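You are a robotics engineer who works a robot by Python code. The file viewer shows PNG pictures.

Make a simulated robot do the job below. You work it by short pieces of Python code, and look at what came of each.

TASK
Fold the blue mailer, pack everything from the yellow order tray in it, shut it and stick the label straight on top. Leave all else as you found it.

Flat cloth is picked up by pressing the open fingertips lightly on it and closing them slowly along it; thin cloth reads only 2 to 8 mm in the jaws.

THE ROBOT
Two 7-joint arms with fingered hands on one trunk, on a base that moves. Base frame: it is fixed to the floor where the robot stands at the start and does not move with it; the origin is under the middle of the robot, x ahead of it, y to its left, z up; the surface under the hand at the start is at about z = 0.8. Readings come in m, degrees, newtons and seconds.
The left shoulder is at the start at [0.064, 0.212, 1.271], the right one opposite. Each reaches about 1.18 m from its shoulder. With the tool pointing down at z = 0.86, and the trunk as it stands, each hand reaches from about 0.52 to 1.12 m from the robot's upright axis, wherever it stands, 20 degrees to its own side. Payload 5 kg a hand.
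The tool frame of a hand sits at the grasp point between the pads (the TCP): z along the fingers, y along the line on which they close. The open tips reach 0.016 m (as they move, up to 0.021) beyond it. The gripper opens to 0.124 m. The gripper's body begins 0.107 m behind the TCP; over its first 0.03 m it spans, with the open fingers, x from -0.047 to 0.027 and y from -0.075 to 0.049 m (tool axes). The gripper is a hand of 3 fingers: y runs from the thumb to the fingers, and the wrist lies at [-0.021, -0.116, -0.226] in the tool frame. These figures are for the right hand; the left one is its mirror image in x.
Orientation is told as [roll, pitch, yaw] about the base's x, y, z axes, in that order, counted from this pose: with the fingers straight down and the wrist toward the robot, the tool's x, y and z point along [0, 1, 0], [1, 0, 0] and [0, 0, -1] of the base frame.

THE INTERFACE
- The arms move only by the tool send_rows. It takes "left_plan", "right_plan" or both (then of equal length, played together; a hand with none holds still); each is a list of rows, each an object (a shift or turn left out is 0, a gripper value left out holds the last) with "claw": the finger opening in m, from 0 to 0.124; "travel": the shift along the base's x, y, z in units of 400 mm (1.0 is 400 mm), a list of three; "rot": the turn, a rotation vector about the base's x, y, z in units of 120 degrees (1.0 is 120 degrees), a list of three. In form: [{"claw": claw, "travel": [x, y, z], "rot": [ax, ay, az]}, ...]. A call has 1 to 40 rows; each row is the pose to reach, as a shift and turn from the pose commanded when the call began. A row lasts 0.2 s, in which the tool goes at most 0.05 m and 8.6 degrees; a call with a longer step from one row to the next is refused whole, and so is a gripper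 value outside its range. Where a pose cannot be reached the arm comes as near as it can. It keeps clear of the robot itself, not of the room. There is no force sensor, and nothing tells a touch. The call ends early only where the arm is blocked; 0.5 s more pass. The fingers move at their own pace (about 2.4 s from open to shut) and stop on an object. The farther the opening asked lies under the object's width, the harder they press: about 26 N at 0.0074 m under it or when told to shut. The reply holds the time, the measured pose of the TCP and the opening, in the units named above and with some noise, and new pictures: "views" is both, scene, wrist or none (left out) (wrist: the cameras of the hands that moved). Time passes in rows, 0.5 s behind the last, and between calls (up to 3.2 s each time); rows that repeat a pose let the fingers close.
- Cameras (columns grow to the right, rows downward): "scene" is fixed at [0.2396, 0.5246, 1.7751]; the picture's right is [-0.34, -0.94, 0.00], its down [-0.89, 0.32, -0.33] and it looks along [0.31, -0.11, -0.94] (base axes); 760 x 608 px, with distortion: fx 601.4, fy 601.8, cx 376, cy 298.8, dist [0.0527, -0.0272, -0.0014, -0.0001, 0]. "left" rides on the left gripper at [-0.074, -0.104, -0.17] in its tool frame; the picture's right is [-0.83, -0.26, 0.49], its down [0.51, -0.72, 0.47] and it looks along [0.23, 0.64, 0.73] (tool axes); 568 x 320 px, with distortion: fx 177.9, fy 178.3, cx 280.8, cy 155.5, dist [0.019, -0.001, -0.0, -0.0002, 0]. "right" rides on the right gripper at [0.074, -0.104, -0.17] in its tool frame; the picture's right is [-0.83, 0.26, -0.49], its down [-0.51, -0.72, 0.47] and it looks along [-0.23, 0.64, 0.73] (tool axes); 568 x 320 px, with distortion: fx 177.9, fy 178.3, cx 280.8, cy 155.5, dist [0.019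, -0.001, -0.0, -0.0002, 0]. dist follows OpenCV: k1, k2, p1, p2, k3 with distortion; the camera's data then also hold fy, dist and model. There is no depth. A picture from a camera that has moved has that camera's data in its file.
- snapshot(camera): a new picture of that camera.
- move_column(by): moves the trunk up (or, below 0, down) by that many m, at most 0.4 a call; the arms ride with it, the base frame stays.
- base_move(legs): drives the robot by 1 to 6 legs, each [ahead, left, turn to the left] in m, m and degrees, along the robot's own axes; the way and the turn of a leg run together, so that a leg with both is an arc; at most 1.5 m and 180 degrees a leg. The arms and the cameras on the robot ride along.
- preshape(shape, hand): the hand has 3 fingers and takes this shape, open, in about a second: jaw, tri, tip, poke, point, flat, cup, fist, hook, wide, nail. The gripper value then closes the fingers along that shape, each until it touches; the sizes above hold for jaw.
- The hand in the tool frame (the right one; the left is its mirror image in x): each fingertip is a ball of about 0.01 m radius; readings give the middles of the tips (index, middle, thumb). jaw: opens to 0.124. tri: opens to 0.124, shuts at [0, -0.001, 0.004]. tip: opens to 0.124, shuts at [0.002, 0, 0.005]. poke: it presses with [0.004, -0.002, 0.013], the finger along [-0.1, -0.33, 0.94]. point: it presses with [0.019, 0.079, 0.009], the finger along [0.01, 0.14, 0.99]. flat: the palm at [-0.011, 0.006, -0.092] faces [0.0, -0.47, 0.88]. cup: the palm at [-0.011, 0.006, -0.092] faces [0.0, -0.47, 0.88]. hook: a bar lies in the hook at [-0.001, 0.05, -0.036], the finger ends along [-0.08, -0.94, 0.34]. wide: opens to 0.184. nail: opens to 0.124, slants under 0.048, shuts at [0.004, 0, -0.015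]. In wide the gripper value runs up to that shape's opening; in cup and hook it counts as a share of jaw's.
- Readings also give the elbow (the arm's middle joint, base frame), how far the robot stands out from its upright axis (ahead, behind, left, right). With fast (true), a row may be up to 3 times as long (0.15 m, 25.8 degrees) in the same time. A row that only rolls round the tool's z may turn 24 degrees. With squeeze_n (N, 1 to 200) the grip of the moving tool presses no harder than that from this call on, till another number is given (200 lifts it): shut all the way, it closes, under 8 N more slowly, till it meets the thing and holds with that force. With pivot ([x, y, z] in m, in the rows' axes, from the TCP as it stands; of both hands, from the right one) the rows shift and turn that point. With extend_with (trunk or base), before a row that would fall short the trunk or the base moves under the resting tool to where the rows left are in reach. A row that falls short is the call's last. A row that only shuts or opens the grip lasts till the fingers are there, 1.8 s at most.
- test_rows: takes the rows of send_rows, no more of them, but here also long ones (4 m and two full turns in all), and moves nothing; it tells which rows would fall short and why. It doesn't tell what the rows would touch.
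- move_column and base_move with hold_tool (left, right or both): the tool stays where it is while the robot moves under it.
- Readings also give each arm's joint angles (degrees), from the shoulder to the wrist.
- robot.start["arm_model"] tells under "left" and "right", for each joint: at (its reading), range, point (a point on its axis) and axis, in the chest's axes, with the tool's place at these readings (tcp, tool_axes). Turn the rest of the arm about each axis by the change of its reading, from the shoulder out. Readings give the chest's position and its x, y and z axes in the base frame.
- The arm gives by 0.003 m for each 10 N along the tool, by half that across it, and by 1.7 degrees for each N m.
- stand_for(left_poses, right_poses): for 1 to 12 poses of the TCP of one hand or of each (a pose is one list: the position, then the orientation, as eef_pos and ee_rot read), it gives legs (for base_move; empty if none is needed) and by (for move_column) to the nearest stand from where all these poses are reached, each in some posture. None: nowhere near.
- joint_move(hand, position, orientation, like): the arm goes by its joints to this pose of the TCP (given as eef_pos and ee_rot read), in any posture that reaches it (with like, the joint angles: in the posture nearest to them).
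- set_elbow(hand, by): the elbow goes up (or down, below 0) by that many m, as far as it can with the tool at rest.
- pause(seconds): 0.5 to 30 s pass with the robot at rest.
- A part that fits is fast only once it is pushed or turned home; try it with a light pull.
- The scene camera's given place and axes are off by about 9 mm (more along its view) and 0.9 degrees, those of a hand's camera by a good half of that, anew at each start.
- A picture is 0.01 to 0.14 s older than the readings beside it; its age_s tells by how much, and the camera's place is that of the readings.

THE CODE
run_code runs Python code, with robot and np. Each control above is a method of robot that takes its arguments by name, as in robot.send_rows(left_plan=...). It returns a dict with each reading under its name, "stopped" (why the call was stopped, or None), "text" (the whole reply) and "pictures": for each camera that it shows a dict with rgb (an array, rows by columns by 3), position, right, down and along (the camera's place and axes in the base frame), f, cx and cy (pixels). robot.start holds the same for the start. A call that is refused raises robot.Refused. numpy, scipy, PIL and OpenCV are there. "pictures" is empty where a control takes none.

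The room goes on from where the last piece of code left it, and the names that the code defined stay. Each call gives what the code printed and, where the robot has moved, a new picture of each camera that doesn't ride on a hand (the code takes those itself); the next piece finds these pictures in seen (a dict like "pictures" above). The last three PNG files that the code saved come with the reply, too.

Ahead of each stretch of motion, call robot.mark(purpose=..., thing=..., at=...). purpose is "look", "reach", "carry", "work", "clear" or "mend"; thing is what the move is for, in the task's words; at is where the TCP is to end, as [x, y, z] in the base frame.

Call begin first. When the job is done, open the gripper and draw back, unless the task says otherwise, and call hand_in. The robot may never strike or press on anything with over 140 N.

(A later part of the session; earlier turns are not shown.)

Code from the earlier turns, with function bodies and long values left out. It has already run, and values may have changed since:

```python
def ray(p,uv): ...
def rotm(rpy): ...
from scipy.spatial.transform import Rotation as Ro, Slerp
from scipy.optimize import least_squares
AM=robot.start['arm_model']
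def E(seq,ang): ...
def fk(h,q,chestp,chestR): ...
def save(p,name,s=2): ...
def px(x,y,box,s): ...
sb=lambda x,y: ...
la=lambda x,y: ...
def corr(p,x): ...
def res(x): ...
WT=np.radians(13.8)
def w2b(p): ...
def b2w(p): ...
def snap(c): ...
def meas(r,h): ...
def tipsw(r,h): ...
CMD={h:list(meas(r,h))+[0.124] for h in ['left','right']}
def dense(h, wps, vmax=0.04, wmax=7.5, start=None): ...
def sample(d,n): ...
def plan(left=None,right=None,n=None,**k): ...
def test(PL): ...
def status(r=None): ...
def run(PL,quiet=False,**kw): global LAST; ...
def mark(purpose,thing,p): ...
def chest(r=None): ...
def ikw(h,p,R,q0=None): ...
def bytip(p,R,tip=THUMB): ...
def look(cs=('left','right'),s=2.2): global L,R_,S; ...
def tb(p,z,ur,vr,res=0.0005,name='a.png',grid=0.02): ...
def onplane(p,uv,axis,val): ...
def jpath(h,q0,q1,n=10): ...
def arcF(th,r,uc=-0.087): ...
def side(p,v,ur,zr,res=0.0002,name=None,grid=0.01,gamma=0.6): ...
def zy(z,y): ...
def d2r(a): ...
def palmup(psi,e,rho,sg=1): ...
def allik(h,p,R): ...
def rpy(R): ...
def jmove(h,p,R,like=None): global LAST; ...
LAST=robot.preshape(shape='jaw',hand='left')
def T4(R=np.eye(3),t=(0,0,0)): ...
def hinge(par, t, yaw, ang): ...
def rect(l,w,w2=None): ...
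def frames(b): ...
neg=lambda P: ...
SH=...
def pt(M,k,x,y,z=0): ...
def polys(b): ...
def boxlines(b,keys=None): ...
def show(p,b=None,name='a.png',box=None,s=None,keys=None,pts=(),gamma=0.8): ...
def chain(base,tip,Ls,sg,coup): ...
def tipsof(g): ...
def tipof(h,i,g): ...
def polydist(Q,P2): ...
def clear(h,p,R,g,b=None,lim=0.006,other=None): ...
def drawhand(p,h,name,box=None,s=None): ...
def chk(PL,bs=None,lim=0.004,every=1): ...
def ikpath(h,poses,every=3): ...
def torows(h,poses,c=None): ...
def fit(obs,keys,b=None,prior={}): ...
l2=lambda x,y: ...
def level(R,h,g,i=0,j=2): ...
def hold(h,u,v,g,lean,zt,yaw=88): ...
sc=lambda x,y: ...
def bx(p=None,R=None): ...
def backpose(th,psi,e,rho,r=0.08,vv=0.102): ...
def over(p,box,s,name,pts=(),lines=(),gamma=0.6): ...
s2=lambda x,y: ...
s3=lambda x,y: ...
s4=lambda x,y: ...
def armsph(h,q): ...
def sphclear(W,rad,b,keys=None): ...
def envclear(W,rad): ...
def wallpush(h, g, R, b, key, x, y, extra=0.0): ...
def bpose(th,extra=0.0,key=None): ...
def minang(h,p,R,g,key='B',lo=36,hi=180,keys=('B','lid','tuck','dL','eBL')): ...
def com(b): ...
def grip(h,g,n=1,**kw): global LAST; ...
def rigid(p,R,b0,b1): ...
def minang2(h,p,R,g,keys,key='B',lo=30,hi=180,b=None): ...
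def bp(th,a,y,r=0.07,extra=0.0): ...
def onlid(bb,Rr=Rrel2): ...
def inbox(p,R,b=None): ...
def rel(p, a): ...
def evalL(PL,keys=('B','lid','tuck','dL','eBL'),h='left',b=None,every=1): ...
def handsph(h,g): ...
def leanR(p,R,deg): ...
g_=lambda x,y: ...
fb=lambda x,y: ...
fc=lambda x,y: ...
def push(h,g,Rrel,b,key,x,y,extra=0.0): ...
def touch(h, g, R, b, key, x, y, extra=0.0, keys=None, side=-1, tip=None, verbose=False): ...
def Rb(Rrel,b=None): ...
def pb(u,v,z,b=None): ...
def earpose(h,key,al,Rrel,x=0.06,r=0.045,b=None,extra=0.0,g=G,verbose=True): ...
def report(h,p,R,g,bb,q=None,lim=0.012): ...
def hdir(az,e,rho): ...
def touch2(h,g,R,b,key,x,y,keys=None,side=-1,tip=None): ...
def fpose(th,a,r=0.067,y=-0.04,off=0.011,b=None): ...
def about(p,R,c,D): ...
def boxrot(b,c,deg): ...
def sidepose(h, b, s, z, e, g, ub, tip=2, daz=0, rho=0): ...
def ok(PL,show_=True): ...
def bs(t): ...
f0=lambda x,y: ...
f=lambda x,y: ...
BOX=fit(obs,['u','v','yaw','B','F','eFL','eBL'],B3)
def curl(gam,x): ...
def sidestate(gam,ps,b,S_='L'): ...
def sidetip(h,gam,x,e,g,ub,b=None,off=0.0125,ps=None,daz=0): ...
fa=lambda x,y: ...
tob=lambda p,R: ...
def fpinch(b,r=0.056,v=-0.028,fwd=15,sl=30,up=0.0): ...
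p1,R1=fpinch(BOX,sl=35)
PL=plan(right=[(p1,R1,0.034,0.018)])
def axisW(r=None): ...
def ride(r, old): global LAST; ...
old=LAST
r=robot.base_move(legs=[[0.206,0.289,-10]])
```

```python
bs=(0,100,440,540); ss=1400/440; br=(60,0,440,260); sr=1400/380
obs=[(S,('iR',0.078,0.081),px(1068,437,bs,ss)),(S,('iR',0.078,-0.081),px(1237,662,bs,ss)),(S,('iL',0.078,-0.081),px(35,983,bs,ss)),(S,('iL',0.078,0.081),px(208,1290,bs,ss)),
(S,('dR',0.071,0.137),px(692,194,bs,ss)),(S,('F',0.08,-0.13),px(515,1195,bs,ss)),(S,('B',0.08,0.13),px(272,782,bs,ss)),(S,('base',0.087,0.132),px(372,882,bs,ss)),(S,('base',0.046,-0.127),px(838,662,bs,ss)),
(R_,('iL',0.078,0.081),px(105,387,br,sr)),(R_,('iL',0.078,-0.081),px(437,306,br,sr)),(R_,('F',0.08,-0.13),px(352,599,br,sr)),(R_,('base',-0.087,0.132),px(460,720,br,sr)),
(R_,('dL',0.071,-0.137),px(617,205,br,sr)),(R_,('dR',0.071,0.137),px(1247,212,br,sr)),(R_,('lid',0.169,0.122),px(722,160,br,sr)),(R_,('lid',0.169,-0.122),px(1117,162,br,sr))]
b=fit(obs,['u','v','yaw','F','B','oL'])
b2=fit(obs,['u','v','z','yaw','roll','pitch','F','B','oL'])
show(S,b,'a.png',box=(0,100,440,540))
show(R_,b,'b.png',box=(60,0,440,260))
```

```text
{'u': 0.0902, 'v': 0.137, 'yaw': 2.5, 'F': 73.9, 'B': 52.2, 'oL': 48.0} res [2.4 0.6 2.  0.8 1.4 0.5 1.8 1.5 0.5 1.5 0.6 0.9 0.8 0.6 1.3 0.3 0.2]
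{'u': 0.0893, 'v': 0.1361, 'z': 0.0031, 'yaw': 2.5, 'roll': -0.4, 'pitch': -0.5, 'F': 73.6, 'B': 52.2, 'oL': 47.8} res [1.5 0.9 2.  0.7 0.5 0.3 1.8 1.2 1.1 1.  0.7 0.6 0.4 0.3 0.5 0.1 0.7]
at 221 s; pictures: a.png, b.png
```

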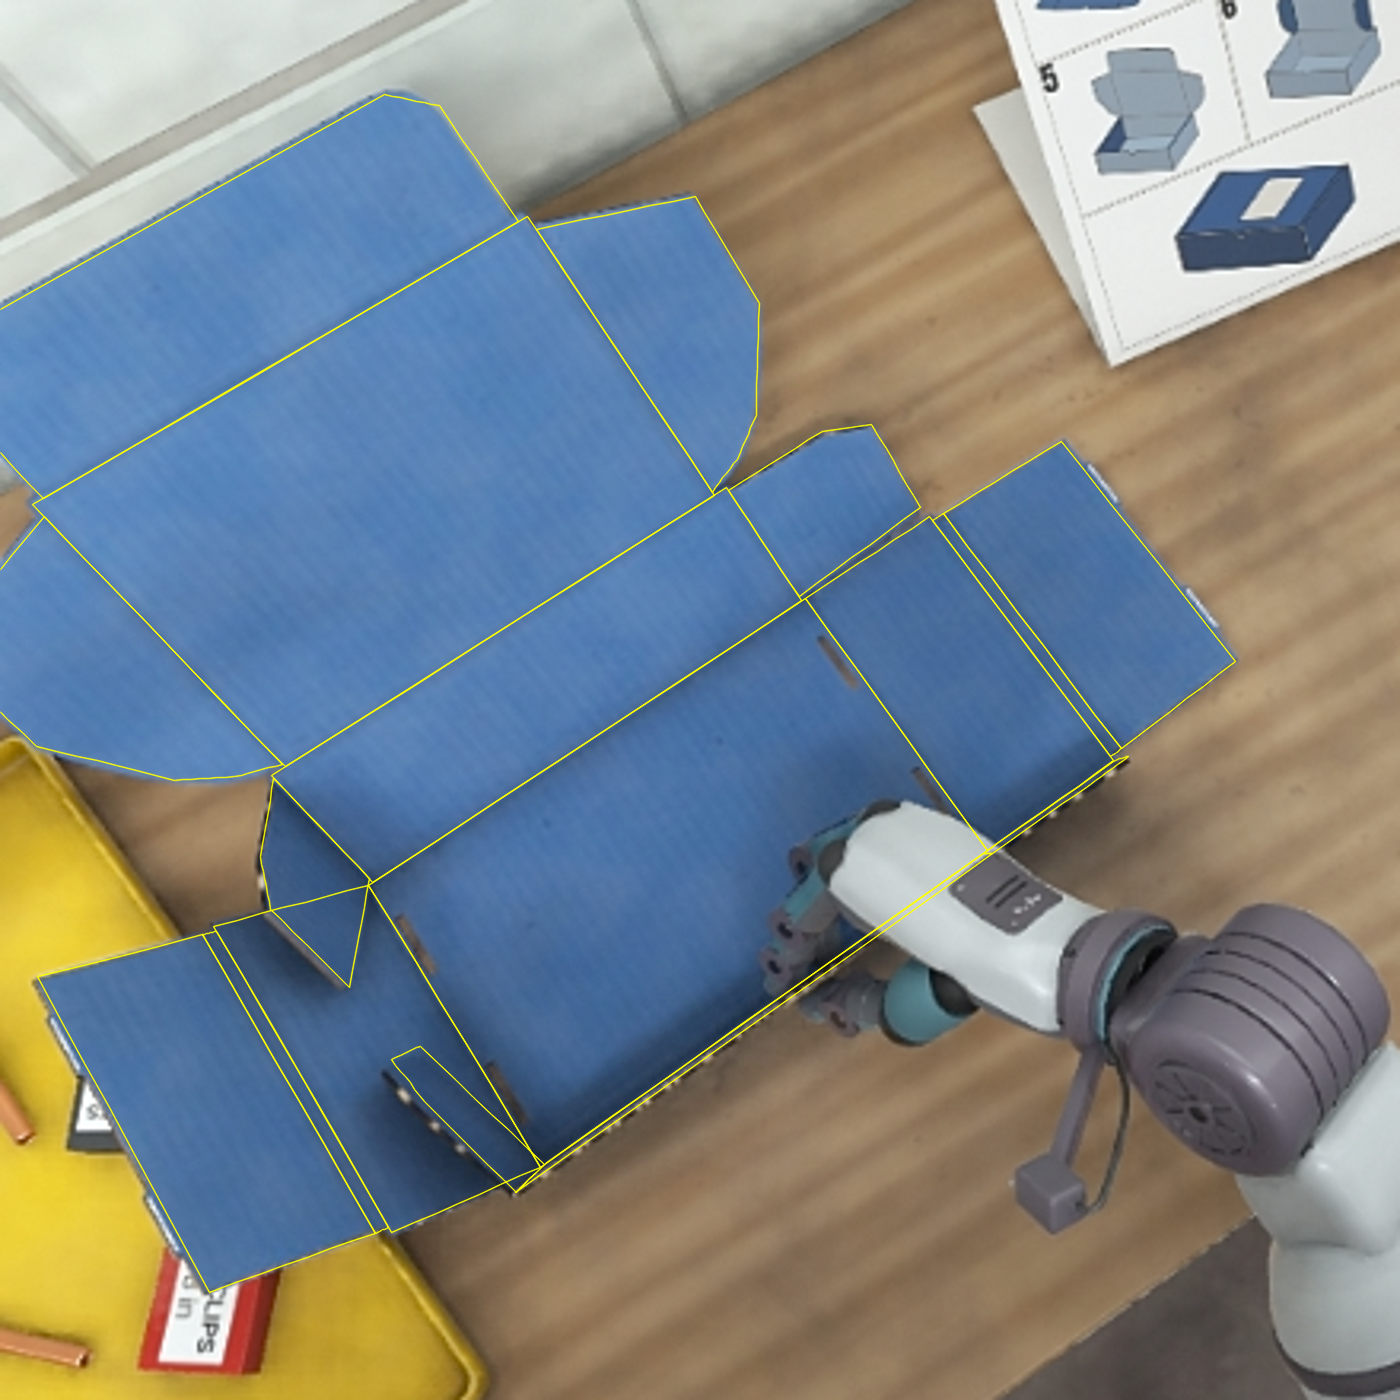

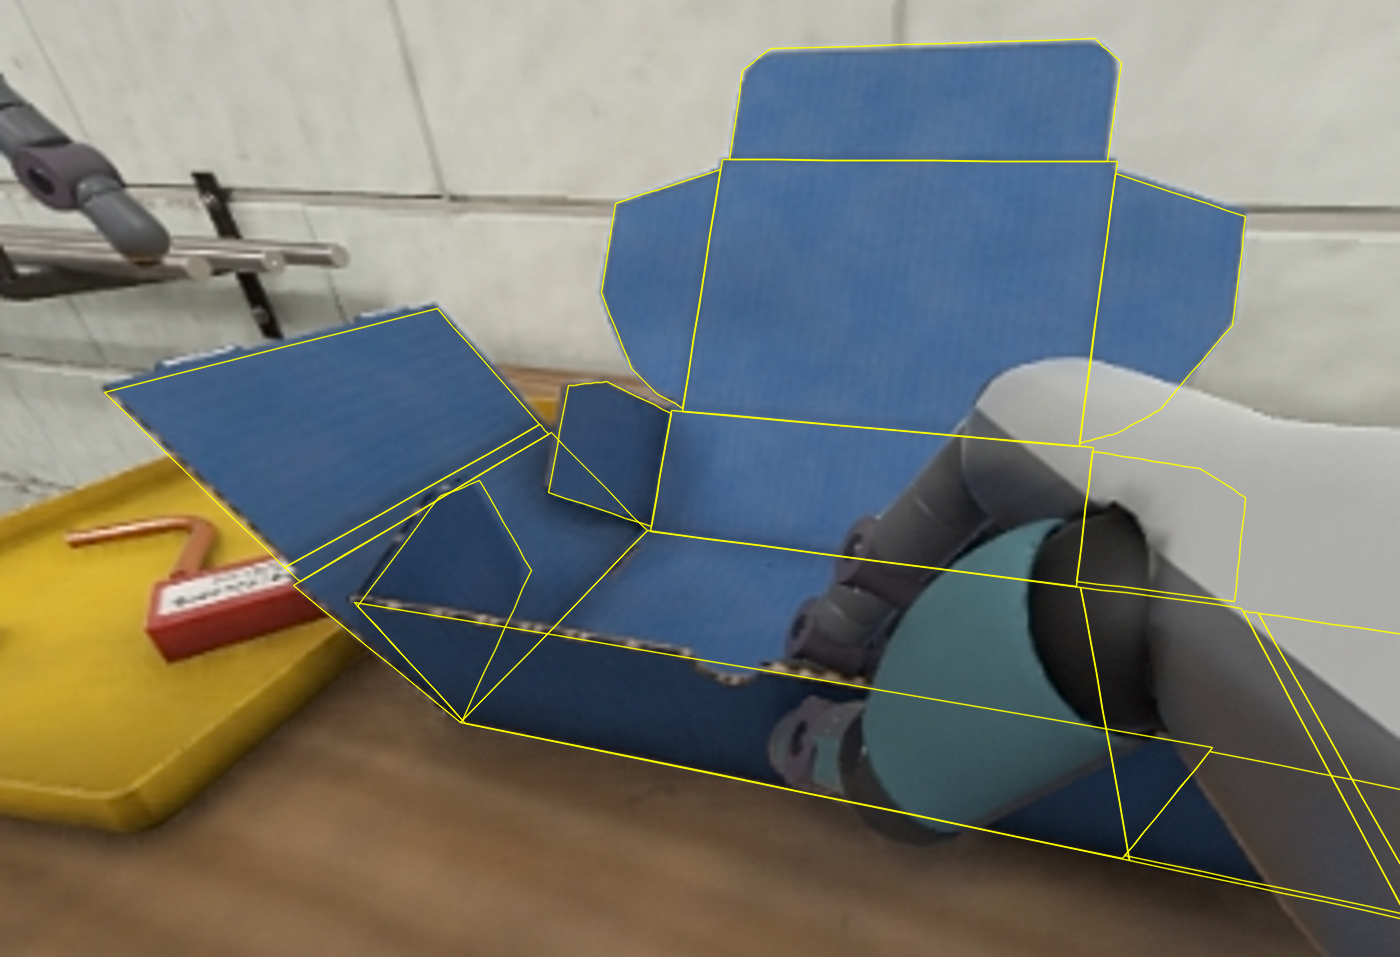

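```python
BOX=b; BOX['eFL']=77
def relF(b,h='right'):
    M=frames(b)['F']; p,R=CMD[h][:2]; return M[:3,:3].T@(p-M[:3,3]), M[:3,:3].T@R
rp,rR=relF(BOX); print(rp, rR.round(2))
def fromF(b,dp=0):
    M=frames(b)['F']; return M[:3,3]+M[:3,:3]@rp, M[:3,:3]@rR
q=None
for u,v,yaw,F,B in [(0.09,0.137,2.5,74,52),(0.15,0.134,1.5,76,52),(0.215,0.13,0,78,52),(0.30,0.127,0,82,69),(0.35,0.125,0,84,77),(0.39,0.125,0,86,83)]:
    bb=dict(BOX,u=u,v=v,yaw=yaw,F=F,B=B); p,R=fromF(bb); o=ikw('right',p,R,q); q=o[0]; A,ra=armsph('right',q)
    print(p.round(3),o,round(envclear(A,ra).min()*1000))
```

```text
[ 5.84292789e-02  3.00146549e-02 -6.62638272e-05] [[ 0.56 -0.02 -0.83]
 [-0.82  0.04 -0.56]
 [ 0.04  1.    0.01]]
[-0.012  0.103  0.057] (array([ 22.,  48., -31., 136.,  25., -41.,  56.]), np.float64(0.0), np.float64(0.0), array([-0.51, -0.32,  0.14])) 108
[0.05  0.101 0.058] (array([ 33.,  47., -36., 130.,  28., -44.,  57.]), np.float64(0.0), np.float64(0.0), array([-0.44, -0.32,  0.14])) 100
[0.116 0.1   0.058] (array([ 44.,  44., -42., 122.,  32., -45.,  59.]), np.float64(0.0), np.float64(0.0), array([-0.38, -0.32,  0.14])) 103
[0.205 0.097 0.059] (array([ 58.,  41., -50., 109.,  41., -45.,  57.]), np.float64(0.0), np.float64(0.0), array([-0.29, -0.31,  0.17])) 117
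[0.257 0.095 0.059] (array([ 65.,  38., -53., 101.,  47., -45.,  53.]), np.float64(0.0), np.float64(0.0), array([-0.24, -0.29,  0.18])) 126
[0.299 0.095 0.059] (array([ 70.,  35., -55.,  93.,  52., -45.,  50.]), np.float64(0.0), np.float64(0.0), array([-0.21, -0.28,  0.2 ])) 139
at 221 s; pictures: none, as the robot has not moved
```

```python
def ikmin(h,P,R,q0,cp=None,cR=None):
    if cp is None: cp,cR=chest()
    rg=np.array(AM[h]['range']); lo=rg[:,0]+1; hi=rg[:,1]-1; q0=np.clip(np.array(q0,float),lo+.1,hi-.1)
    def f(q):
        a,b,_=fk(h,q,cp,cR); return np.r_[(a-P)*100,Ro.from_matrix(b@R.T).as_rotvec()*20,0.002*(q-q0)]
    s=least_squares(f,q0,bounds=(lo,hi)); a,b,pts=fk(h,s.x,cp,cR)
    return s.x,np.linalg.norm(a-P),np.degrees(Ro.from_matrix(b@R.T).magnitude()),pts[3]
def simarm(h,rows,q=None,b=None,every=2):
    q=LAST[h+'_joint angles'] if q is None else q
    for i,(p,R,g) in enumerate(rows):
        q,e,er,el=ikmin(h,p,R,q); A,ra=armsph(h,q)
        if i%every==0 or i==len(rows)-1:
            bb=BOX if b is None else (b(i/max(1,len(rows)-1)) if callable(b) else b)
            print(i,p.round(3),q.round(0).astype(int),round(e,4),round(er,1),'el',el.round(2),'env',round(envclear(A,ra).min()*1000),'box',round(sphclear(A,ra,bb).min()*1000))
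    return q
W1=[]
for u,v,yaw,F,B in [(0.215,0.13,0,78,52),(0.30,0.127,0,82,69),(0.39,0.125,0,86,83)]:
    bb=dict(BOX,u=u,v=v,yaw=yaw,F=F,B=B); W1.append(fromF(bb)+(0.0,0.025))
PL=plan(right=W1); simarm('right',PL['right']); test(PL)
print(AM['right']['range'],AM['left']['range'])
```

```text
0 [0.012 0.102 0.057] [ 13  12  -5 134  38 -65  14] 0.0 0.0 el [-0.54 -0.06  0.  ] env 67 box 168
2 [0.06  0.101 0.058] [ 19  10  -6 129  37 -67  16] 0.0 0.0 el [-0.49 -0.06 -0.  ] env 52 box 126
4 [0.108 0.1   0.058] [ 25   9  -7 123  35 -69  17] 0.0 0.0 el [-0.44 -0.06 -0.  ] env 42 box 88
6 [0.156 0.099 0.058] [ 32   8  -8 117  35 -71  18] 0.0 0.0 el [-0.38 -0.06  0.  ] env 42 box 51
8 [0.203 0.097 0.059] [ 38   7  -9 110  34 -72  18] 0.0 0.0 el [-0.33 -0.06  0.02] env 22 box 20
10 [0.251 0.096 0.059] [ 44   6  -9 102  34 -73  18] 0.0 0.0 el [-0.29 -0.05  0.03] env 16 box 4
12 [0.299 0.095 0.059] [ 50   5 -10  93  35 -73  18] 0.0 0.0 el [-0.24 -0.05  0.05] env -2 box 5
every row is in reach
right fingertips at the last pose, as now bent (base frame): [[0.755, 0.728, 0.861], [0.762, 0.708, 0.848], [0.74, 0.717, 0.856]]
[[-66.0, 170.0], [-23.0, 147.0], [-147.0, 147.0], [2.0, 144.0], [-164.0, 164.0], [-115.0, 115.0], [-172.0, 172.0]] [[-66.0, 170.0], [-23.0, 147.0], [-147.0, 147.0], [2.0, 144.0], [-164.0, 164.0], [-115.0, 115.0], [-172.0, 172.0]]
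at 221 s; pictures: scene
```

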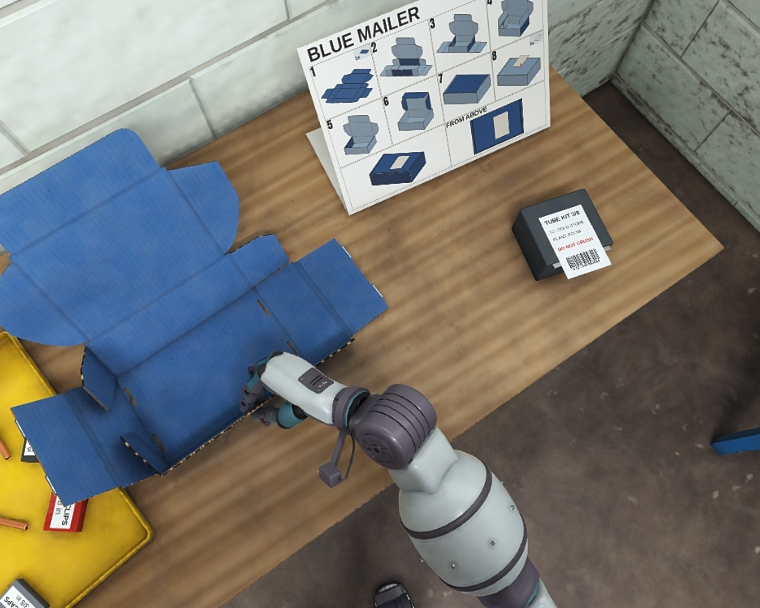

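```python
mark('carry','blue mailer',W1[1][0])
r=robot.set_elbow(hand='right',by=0.10); LAST=r; status()
PL=plan(right=W1[:2]); simarm('right',PL['right'],every=4)
if ok(PL):
    r=run(PL)
    BOX.update(u=0.30,v=0.127,yaw=0,F=82,B=69)
    look(())
    show(S,BOX,'a.png',box=(0,0,440,440)); show(R_,BOX,'b.png',box=(60,0,440,260))
```

```text
t 222.6 stopped None
left pos [0.0847 0.4118 0.2324] err mm [ 1.   2.6 -0.6] rot err [-0.1 -0.1  0.3] w 0.1194 q [15.7, 52.3, 8.2, 114.0, 142.8, -57.5, -78.8] elbow [-0.34  0.82  0.18]
   tips [[0.0818, 0.3698, 0.2899], [0.1067, 0.3725, 0.2899], [0.0787, 0.4483, 0.1699]]
right pos [-0.0091  0.1054  0.0571] err mm [ 2.5  2.9 -0. ] rot err [ 0.  -0.2  0.1] w 0.0 q [18.4, 42.8, -25.2, 135.9, 28.5, -43.6, 47.0] elbow [-0.52 -0.29  0.11]
   tips [[-0.0041, 0.1173, 0.06], [0.0014, 0.0953, 0.0474], [-0.019, 0.1079, 0.0527]]
0 [0.012 0.102 0.057] [ 22  42 -26 134  30 -45  47] 0.0 0.0 el [-0.5  -0.29  0.1 ] env 93 box 172
4 [0.109 0.1   0.058] [ 35  36 -29 123  35 -51  46] 0.0 0.0 el [-0.41 -0.26  0.09] env 81 box 100
8 [0.205 0.097 0.059] [ 47  31 -32 110  41 -55  42] 0.0 0.0 el [-0.32 -0.24  0.09] env 76 box 51
every row is in reach
["right joints allow a turn about the tool's z of: [80.0, -200.0]"]
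t 225.0 stopped None
left pos [0.084  0.4117 0.2327] err mm [ 0.4  2.6 -0.3] rot err [-0.1 -0.1  0.3] w 0.1194 q [15.7, 52.3, 8.2, 114.1, 142.8, -57.5, -78.7] elbow [-0.34  0.82  0.18]
   tips [[0.0811, 0.3698, 0.2902], [0.106, 0.3724, 0.2902], [0.0781, 0.4482, 0.1702]]
right pos [0.2074 0.1009 0.0592] err mm [2.6 3.9 0.3] rot err [ 0.3 -0.2  0.4] w 0.0 q [47.8, 30.7, -32.8, 109.0, 41.7, -54.6, 42.4] elbow [-0.31 -0.24  0.09]
   tips [[0.2126, 0.1105, 0.0617], [0.2154, 0.0909, 0.0486], [0.197, 0.1039, 0.0563]]
at 225 s; pictures: scene, a.png, b.png
```

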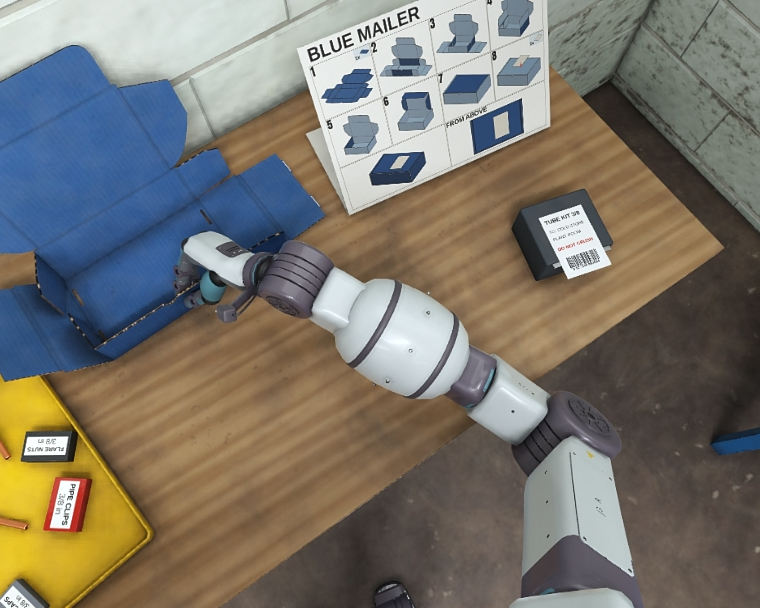

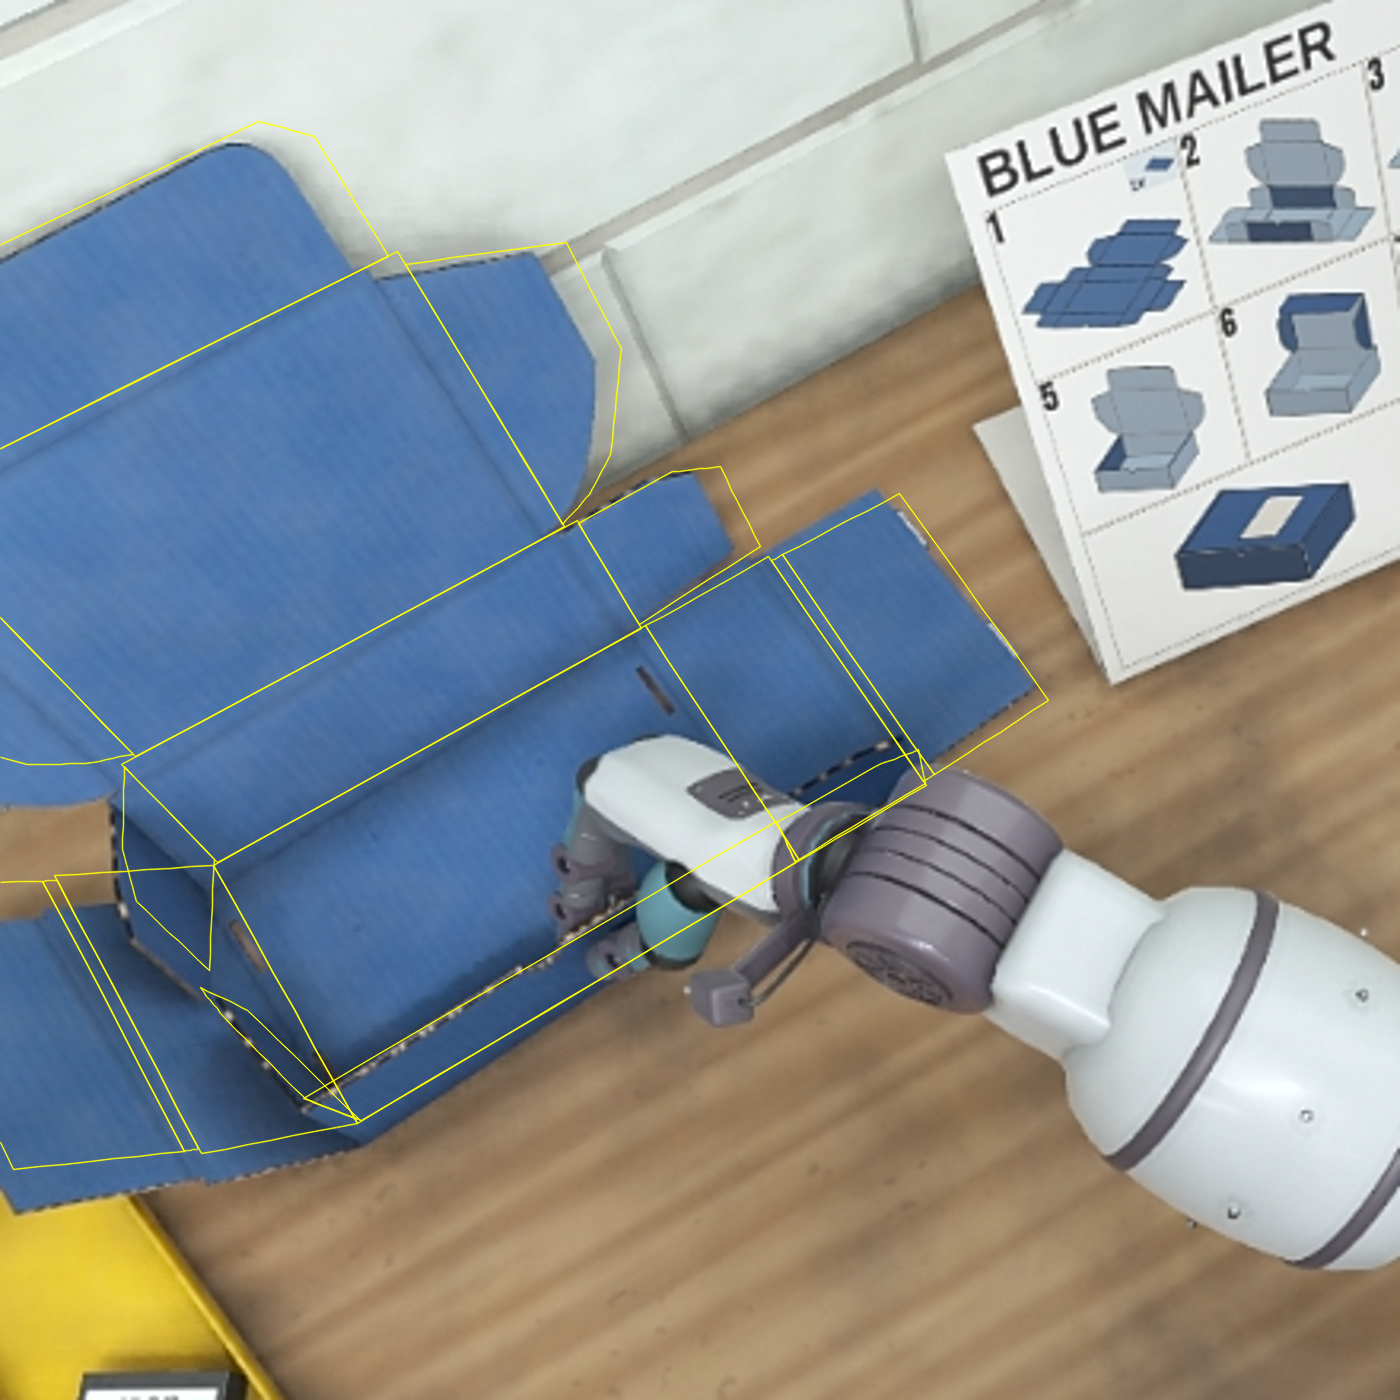

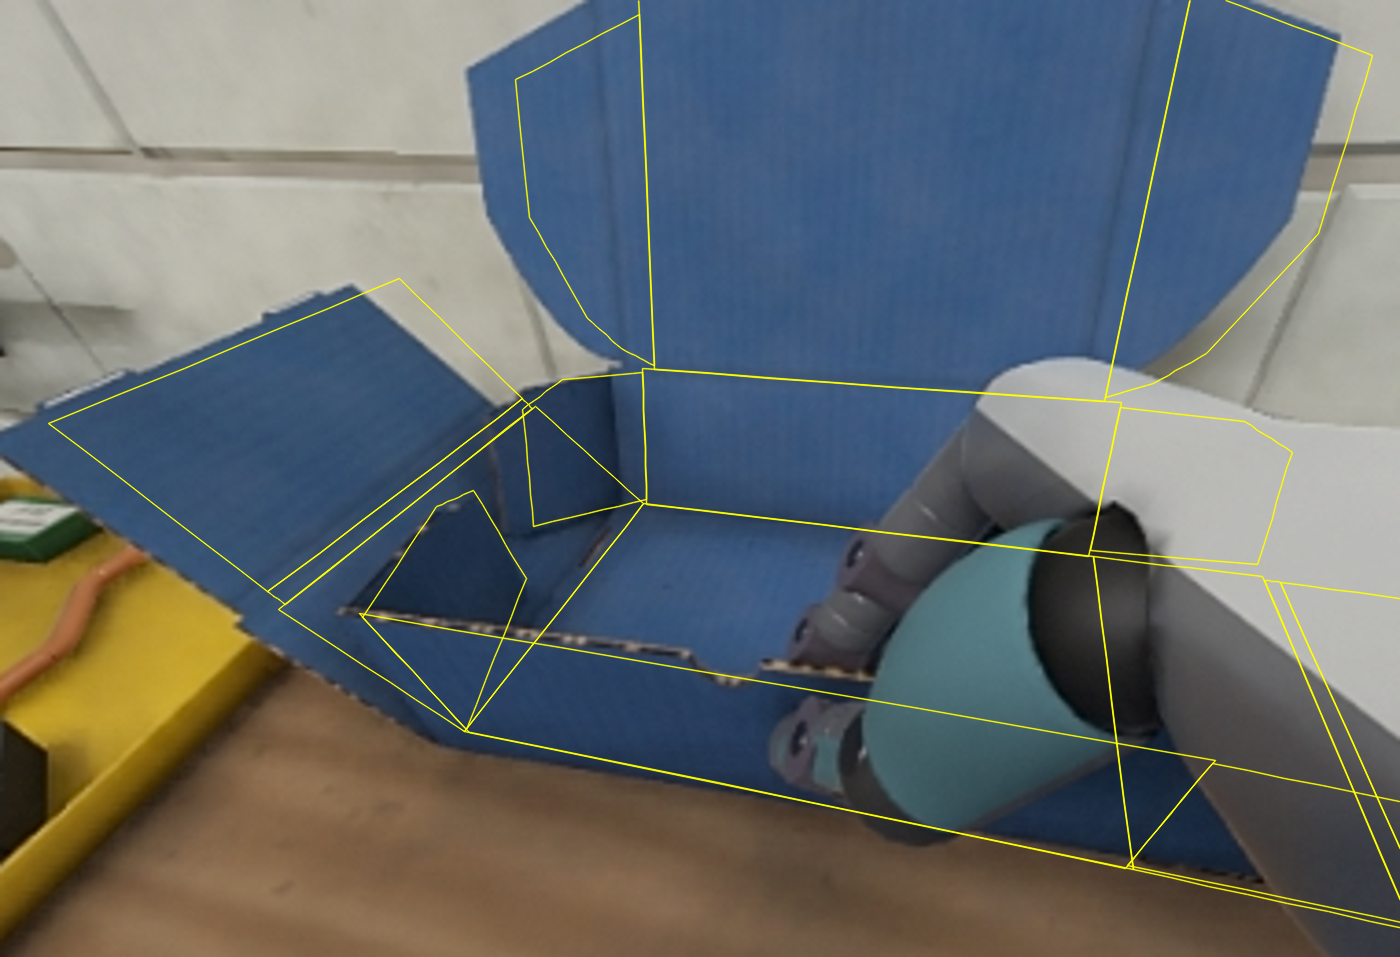

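```python
bs=(0,0,440,440); ss=1400/440; br=(60,0,440,260); sr=1400/380
obs=[(S,('iR',0.078,0.081),px(877,488,bs,ss)),(S,('iR',0.078,-0.081),px(1035,690,bs,ss)),(S,('iL',0.078,0.081),px(20,1215,bs,ss)),
(S,('dR',0.071,0.137),px(535,253,bs,ss)),(S,('F',0.08,-0.13),px(303,1112,bs,ss)),(S,('B',0.08,0.13),px(112,802,bs,ss)),(S,('base',-0.087,0.132),px(365,1145,bs,ss)),(S,('base',0.046,-0.127),px(657,690,bs,ss)),
(R_,('iL',0.078,-0.081),px(353,285,br,sr)),(R_,('F',0.08,-0.13),px(338,610,br,sr)),(R_,('base',-0.087,0.132),px(443,745,br,sr)),
(R_,('dL',0.071,-0.137),px(468,70,br,sr)),(R_,('dR',0.071,0.137),px(1340,35,br,sr))]
b=fit(obs,['u','v','yaw','F','B','oL'])
b2=fit(obs,['u','v','z','yaw','roll','pitch','F','B','oL','lid'])
M=frames(b); print(pt(M,'tuck',0.075,0.1),pt(M,'tuck',0.075,-0.1))
show(S,b,'a.png',box=(0,0,440,440)); save(L,'l.png',2.4)
```

```text
{'u': 0.2957, 'v': 0.1339, 'yaw': 2.9, 'F': 86.9, 'B': 71.5, 'oL': 46.3} res [1.1 0.3 2.1 2.3 1.5 1.8 1.2 0.1 2.3 2.8 1.9 2.6 3.6]
{'u': 0.2944, 'v': 0.1333, 'z': 0.0043, 'yaw': 2.5, 'roll': -0.3, 'pitch': 0.9, 'F': 87.9, 'B': 75.9, 'oL': 46.4, 'lid': -9.0} res [0.2 0.6 1.3 1.3 1.7 0.5 1.3 0.7 1.  1.8 1.8 0.8 0.4]
[0.47406985 0.2428589  0.31024183] [0.4840147  0.04310631 0.31024183]
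at 225 s; pictures: a.png, l.png
```

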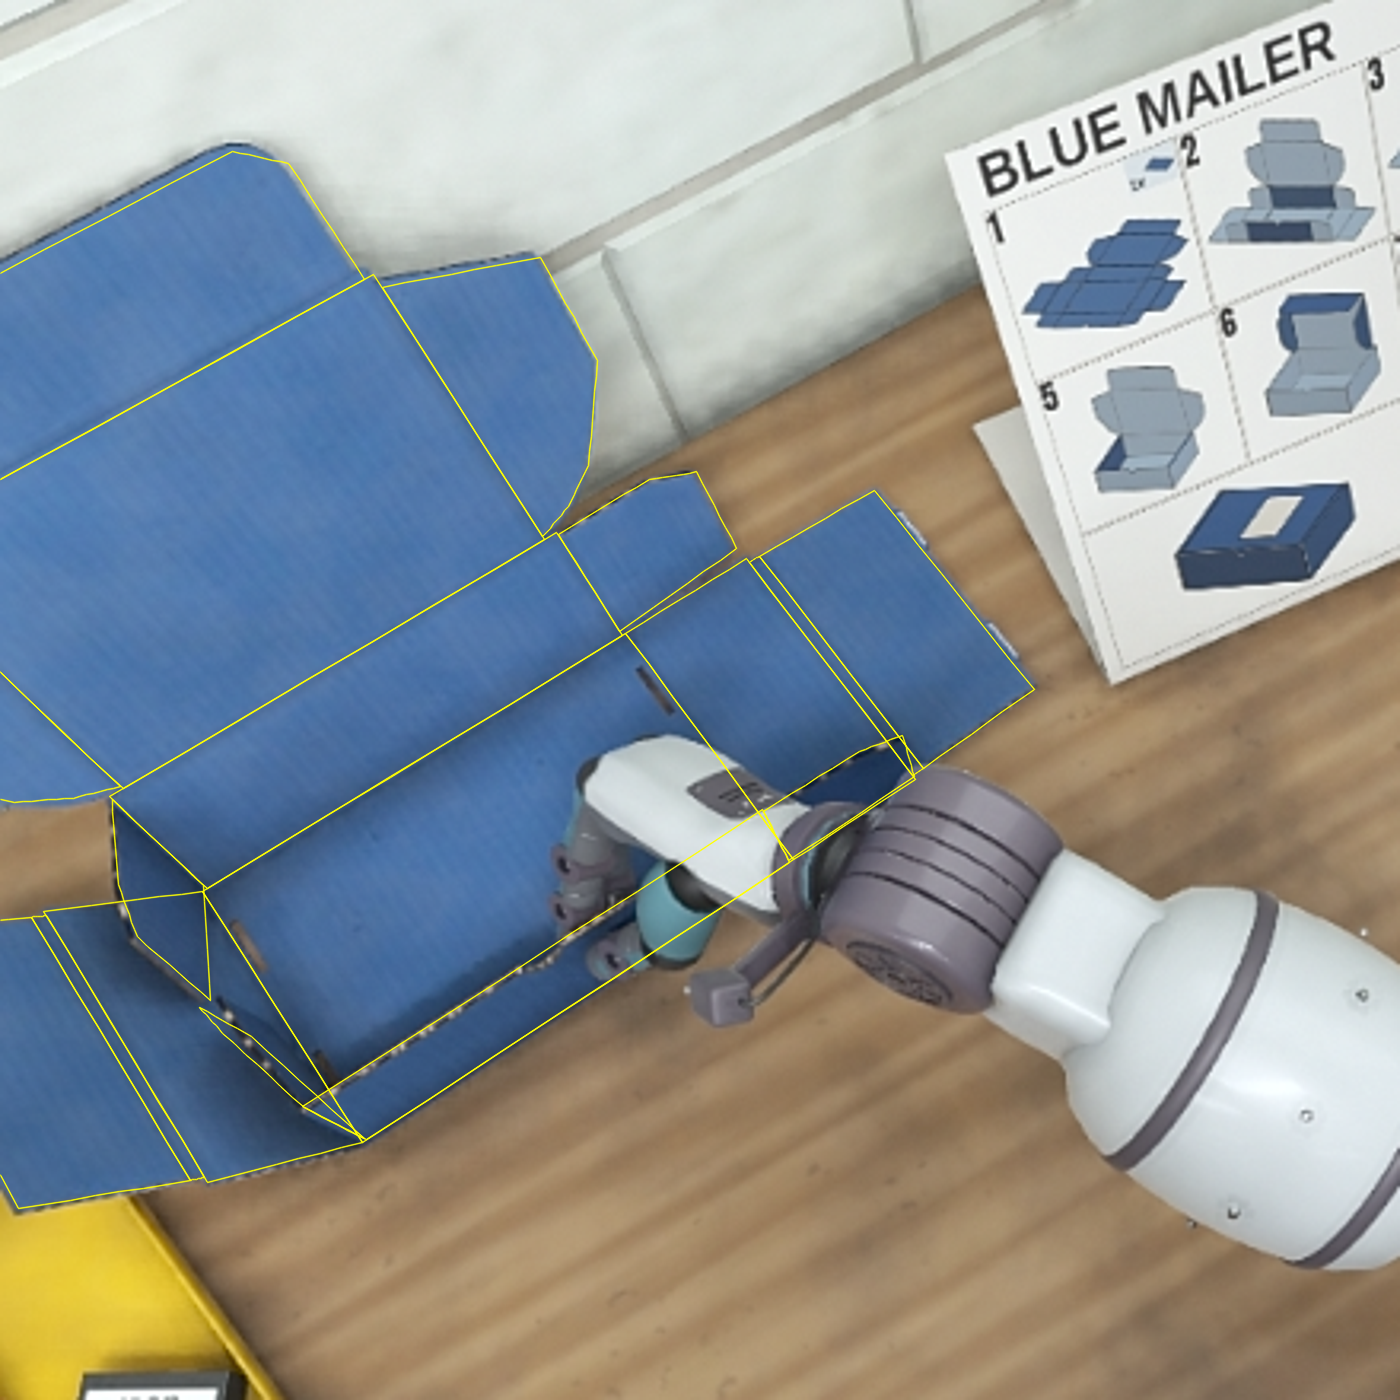

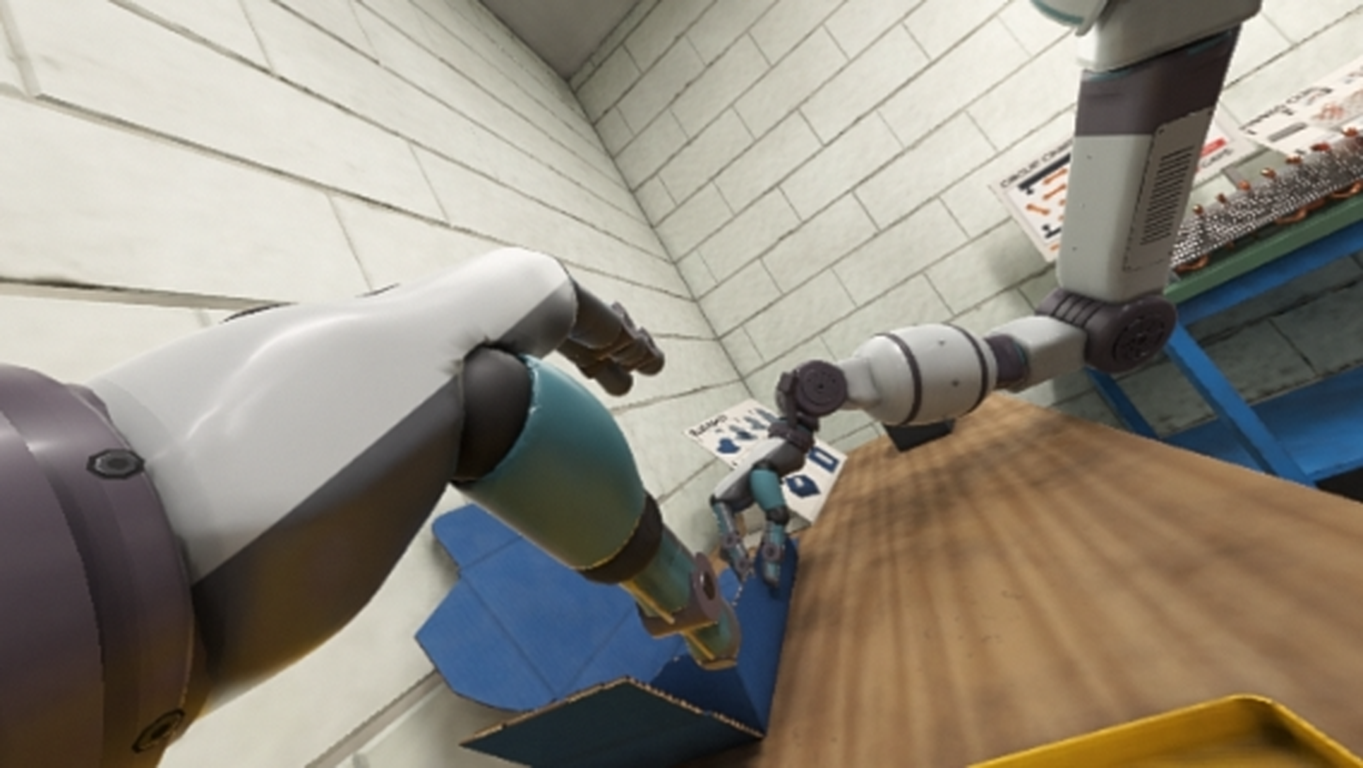

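```python
BOX=dict(b,eFL=84,eBL=76,lid=0)
def wallpts(gam,ps,xf,off=0.012):
    # (s,z) of a fingertip centre on the inner wall's outer face
    d=lambda a:np.array([-np.cos(d2r(a)),np.sin(d2r(a))])
    a=gam+ps; n=np.array([-np.sin(d2r(a)),-np.cos(d2r(a))])
    return np.array([0,0.001])+0.081*d(gam)+0.007*d(gam+ps/2)+xf*d(a)+off*n
def rollpose(h,b,gam,ps,xf,e=None,g=None,zt=None,gap=0.0,ub=-0.01,daz=0):
    f=wallpts(gam,ps,xf)
    if e is None:
        t=np.array([-0.012-gap-zt/np.tan(d2r(gam)),zt]); d=f-t; e=np.degrees(np.arctan2(*d)); g=np.linalg.norm(d)-0.0195
    sg=1 if h=='left' else -1
    R=Rb(hdir(-sg*(90-daz),e,0),b); tp=(tipof(h,0,g)+tipof(h,1,g))/2
    return pb(ub,sg*(0.132-f[0]),f[1],b)-R@tp,R,float(g),e
BE=dict(BOX,u=0.387,v=0.128,yaw=0,F=87,B=83,lid=3,eFL=88,eBL=85)
ST=[(46,6,0.070,34,0.02,None,0,12),(60,14,0.066,34,0.025,None,0,12),(75,24,0.063,34,0.035,None,0,10),(90,35,0.060,35,0.05,None,0,8),(91,60,0.058,None,None,0.056,0.008,5),(91,90,0.056,None,None,0.052,0.003,2),
(90,120,0.052,None,None,0.047,0.0,0),(90,145,0.050,None,None,0.044,0,0),(90,165,0.046,None,None,0.041,0,0),(90,180,0.042,None,None,0.040,0,0)]
q=None; cr=CMD['right']; CMD['right']=[cr[0]+[0.09,-0.003,0],cr[1],0.0]
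for gam,ps,xf,e,g,zt,gap,daz in ST:
    p,R,g,e=rollpose('left',BE,gam,ps,xf,e,g,zt,gap,daz=daz); bb=sidestate(gam,ps,BE)
    print(gam,ps,round(e),round(g,3),end=' '); q=report('left',p,R,g,bb,q)
CMD['right']=cr
```

```text
46 6 34 0.02 [0.37  0.387 0.098] {'iL': ('middle', -5)} arm 202 13 [ 57  25   2  60 113 -82 -86] 0.0
60 14 34 0.025 [0.37  0.348 0.122] {'iL': ('index', -1)} arm 216 22 [ 57  24   0  65 111 -78 -82] 0.0
75 24 34 0.035 [0.37  0.302 0.13 ] {'iL': ('index', -1)} arm 225 21 [ 58  22  -3  65 111 -77 -81] 0.0
90 35 35 0.05 [0.37  0.256 0.119] {'eFL': ('thumb', 7), 'oL': ('thumb', 3), 'sL': ('thumb', 3), 'iL': ('index', 0)} arm 209 21 [ 59  20  -6  64 110 -76 -82] 0.0
91 60 44 0.079 [0.37  0.248 0.094] {'eFL': ('thumb', 8), 'oL': ('thumb', 9), 'iL': ('index', 1)} arm 207 45 [ 63  23 -14  62 107 -75 -80] 0.0
91 90 59 0.07 [0.372 0.238 0.079] {'eFL': ('thumb', 3), 'oL': ('thumb', 4), 'iL': ('middle', 1)} arm 182 83 [ 69  27 -29  63 103 -73 -75] 0.0
90 120 72 0.053 [0.373 0.239 0.063] {'eFL': ('thumb', 1), 'oL': ('thumb', 1), 'iL': ('middle', 1)} arm 159 120 [ 76  30 -42  63 100 -71 -70] 0.0
90 145 84 0.038 [0.373 0.244 0.052] {'eFL': ('thumb', 1), 'oL': ('thumb', 1), 'iL': ('middle', 1)} arm 145 141 [ 82  32 -55  64  96 -70 -63] 0.0
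90 165 89 0.023 [0.373 0.251 0.046] {'eFL': ('thumb', 0), 'oL': ('thumb', 1), 'iL': ('middle', 1)} arm 138 153 [ 85  32 -60  64  94 -70 -61] 0.0
90 180 90 0.012 [0.373 0.257 0.045] {'eFL': ('thumb', 1), 'oL': ('thumb', 1), 'iL': ('middle', 1)} arm 138 153 [ 85  32 -60  64  94 -70 -60] 0.0
at 225 s; pictures: none, as the robot has not moved
```

```python
pR=CMD['right'][0]+[0.091,-0.004,0.0]; RR=E('z',-3)@E('y',-1.5)@CMD['right'][1]
p0,R0,g0,_=rollpose('left',BE,46,6,0.070,38,0.03,daz=12)
WL=[([0.19,0.45,0.185],Ro.from_matrix([CMD['left'][1],R0]).mean().as_matrix(),0.085),([0.31,0.452,0.125],R0,0.045),(p0+[0,0.035,-0.003],R0,0.03)]
PL=plan(left=WL,right=[(pR,RR,0.0)])
n=len(PL['left']); print(n)
bf=lambda t:dict(BOX,**{k:BOX[k]+(BE[k]-BOX[k])*t for k in ('u','v','yaw','B')})
chk({'left':PL['left']},bf,lim=0.02)
simarm('left',PL['left'],b=bf); simarm('right',PL['right'],b=bf,every=5); ok(PL)
```

```text
10
0 [0.11  0.419 0.221] [ 19  52   5 110 142 -59 -79] 0.0 0.0 el [-0.32  0.81  0.18] env 104 box 335
2 [0.164 0.44  0.197] [ 27  52   0 101 141 -63 -81] 0.0 0.0 el [-0.28  0.8   0.18] env 92 box 334
4 [0.22  0.451 0.17 ] [ 36  49  -5  91 138 -66 -82] 0.0 0.0 el [-0.24  0.78  0.17] env 77 box 325
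6 [0.279 0.451 0.141] [ 45  46 -10  80 134 -69 -84] 0.0 0.0 el [-0.19  0.75  0.17] env 60 box 305
8 [0.339 0.44  0.109] [ 54  41 -15  66 131 -73 -88] 0.0 0.0 el [-0.13  0.7   0.17] env 42 box 273
9 [0.37  0.426 0.092] [ 59  37 -17  58 129 -75 -90] 0.0 0.0 el [-0.1   0.67  0.17] env 33 box 250
0 [0.214 0.097 0.059] [ 48  31 -33 108  41 -55  42] 0.0 0.0 el [-0.31 -0.24  0.1 ] env 74 box 189
5 [0.259 0.095 0.059] [ 52  28 -33 102  41 -53  41] 0.0 0.0 el [-0.28 -0.22  0.1 ] env 57 box 194
9 [0.296 0.093 0.059] [ 55  25 -34  97  40 -52  40] 0.0 0.0 el [-0.25 -0.21  0.1 ] env 51 box 199
every row is in reach
at 225 s; pictures: scene
```

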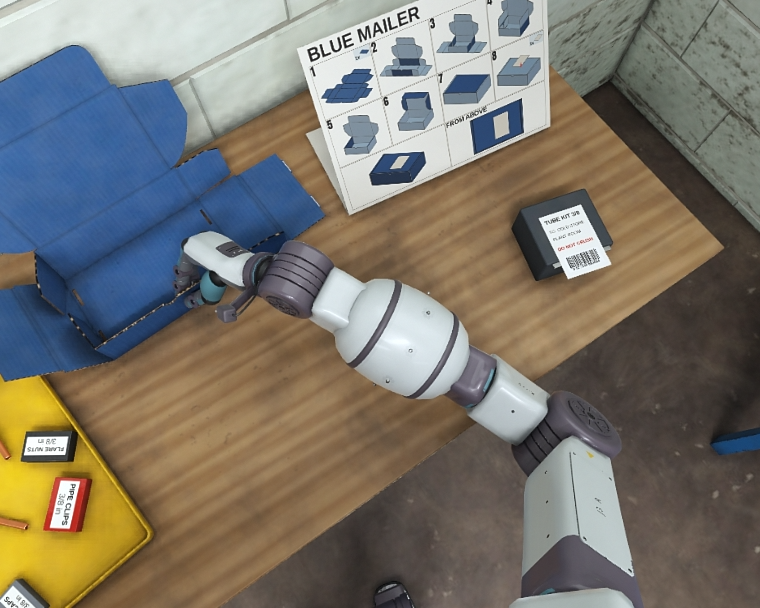

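```python
save(R_,'r.png',2.4)
```

```text
at 225 s; pictures: r.png
```

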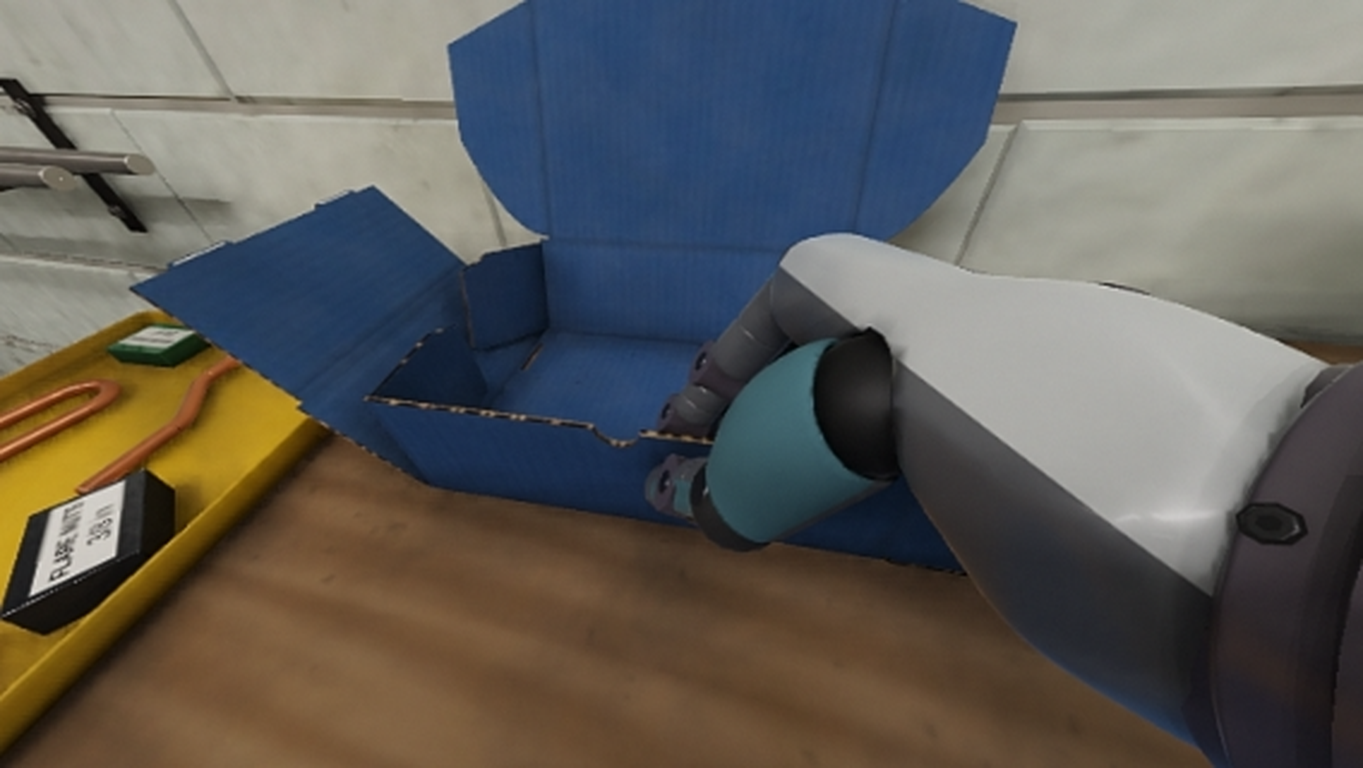

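```python
f=lambda x,y:(x/2.4-0.5,y/2.4-0.5)
print('bracket',onplane(R_,f(8,80),0,0.49).round(3),onplane(R_,f(138,230),0,0.49).round(3))
for u in (0.46,0.42,0.38,0.34): print(u,onplane(R_,f(140,165),0,u).round(3),onplane(R_,f(58,179),0,u).round(3))
for nm,xy,z in [('green',(160,340),0.02),('black',(80,530),0.025),('tubeA',(82,490),0.008),('tubeB',(235,365),0.008),('U',(110,388),0.008),('tray far left',(150,315),0.025)]: print(nm,onplane(R_,f(*xy),2,z).round(3))
RP1=R_
```

```text
bracket [0.49  0.951 0.179] [0.49  0.955 0.006]
0.46 [0.46  0.792 0.105] [0.46  0.952 0.082]
0.42 [0.42  0.715 0.117] [0.42  0.858 0.097]
0.38 [0.38  0.638 0.13 ] [0.38  0.764 0.113]
0.34 [0.34  0.561 0.143] [0.34  0.669 0.128]
green [0.276 0.578 0.02 ]
black [0.13  0.406 0.025]
tubeA [0.153 0.469 0.008]
tubeB [0.272 0.502 0.008]
U [0.228 0.571 0.008]
tray far left [0.3   0.621 0.025]
at 225 s; pictures: none, as the robot has not moved
```

```python
pc,Rc=meas(LAST,'right'); Rold=rotm([35.0,-15.3,14.0]); pold=np.array([0.448,0.6481,0.8574])
Rn=rotm(LAST['right_ee_rot']); pn=np.array(LAST['right_eef_pos']); dR=Rold@Rn.T
RP0=dict(R_); RP0['position']=pold+dR@(np.array(R_['position'])-pn)
for k in ('right','down','along'): RP0[k]=dR@np.array(R_[k])
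g=lambda x,y:(x/2.2-0.5,y/2.2-0.5)
def tri2(a,ua,b_,ub):
    C1,d1=ray(a,[ua]);C2,d2=ray(b_,[ub]); A=np.c_[d1[0],-d2[0]]; t=np.linalg.lstsq(A,C2-C1,rcond=None)[0]; P1=C1+t[0]*d1[0];P2=C2+t[1]*d2[0]
    return b2w((P1+P2)/2).round(3),round(np.linalg.norm(P1-P2),4)
print('p1',tri2(RP0,g(334,152),R_,f(140,165))); print('p2',tri2(RP0,g(293,157),R_,f(58,179)))
print('br',tri2(RP0,g(252,106),R_,f(8,82)),tri2(RP0,g(295,200),R_,f(138,230)))
for v in (0.72,0.76,0.8): print(onplane(RP0,g(251,160),1,v).round(3))
```

```text
p1 (array([0.435, 0.745, 0.114]), np.float64(0.0025))
p2 (array([0.385, 0.776, 0.111]), np.float64(0.0005))
br (array([0.501, 0.979, 0.175]), np.float64(0.0003)) (array([0.49 , 0.956, 0.008]), np.float64(0.0032))
[0.284 0.72  0.121]
[0.311 0.76  0.116]
[0.337 0.8   0.111]
at 225 s; pictures: none, as the robot has not moved
```

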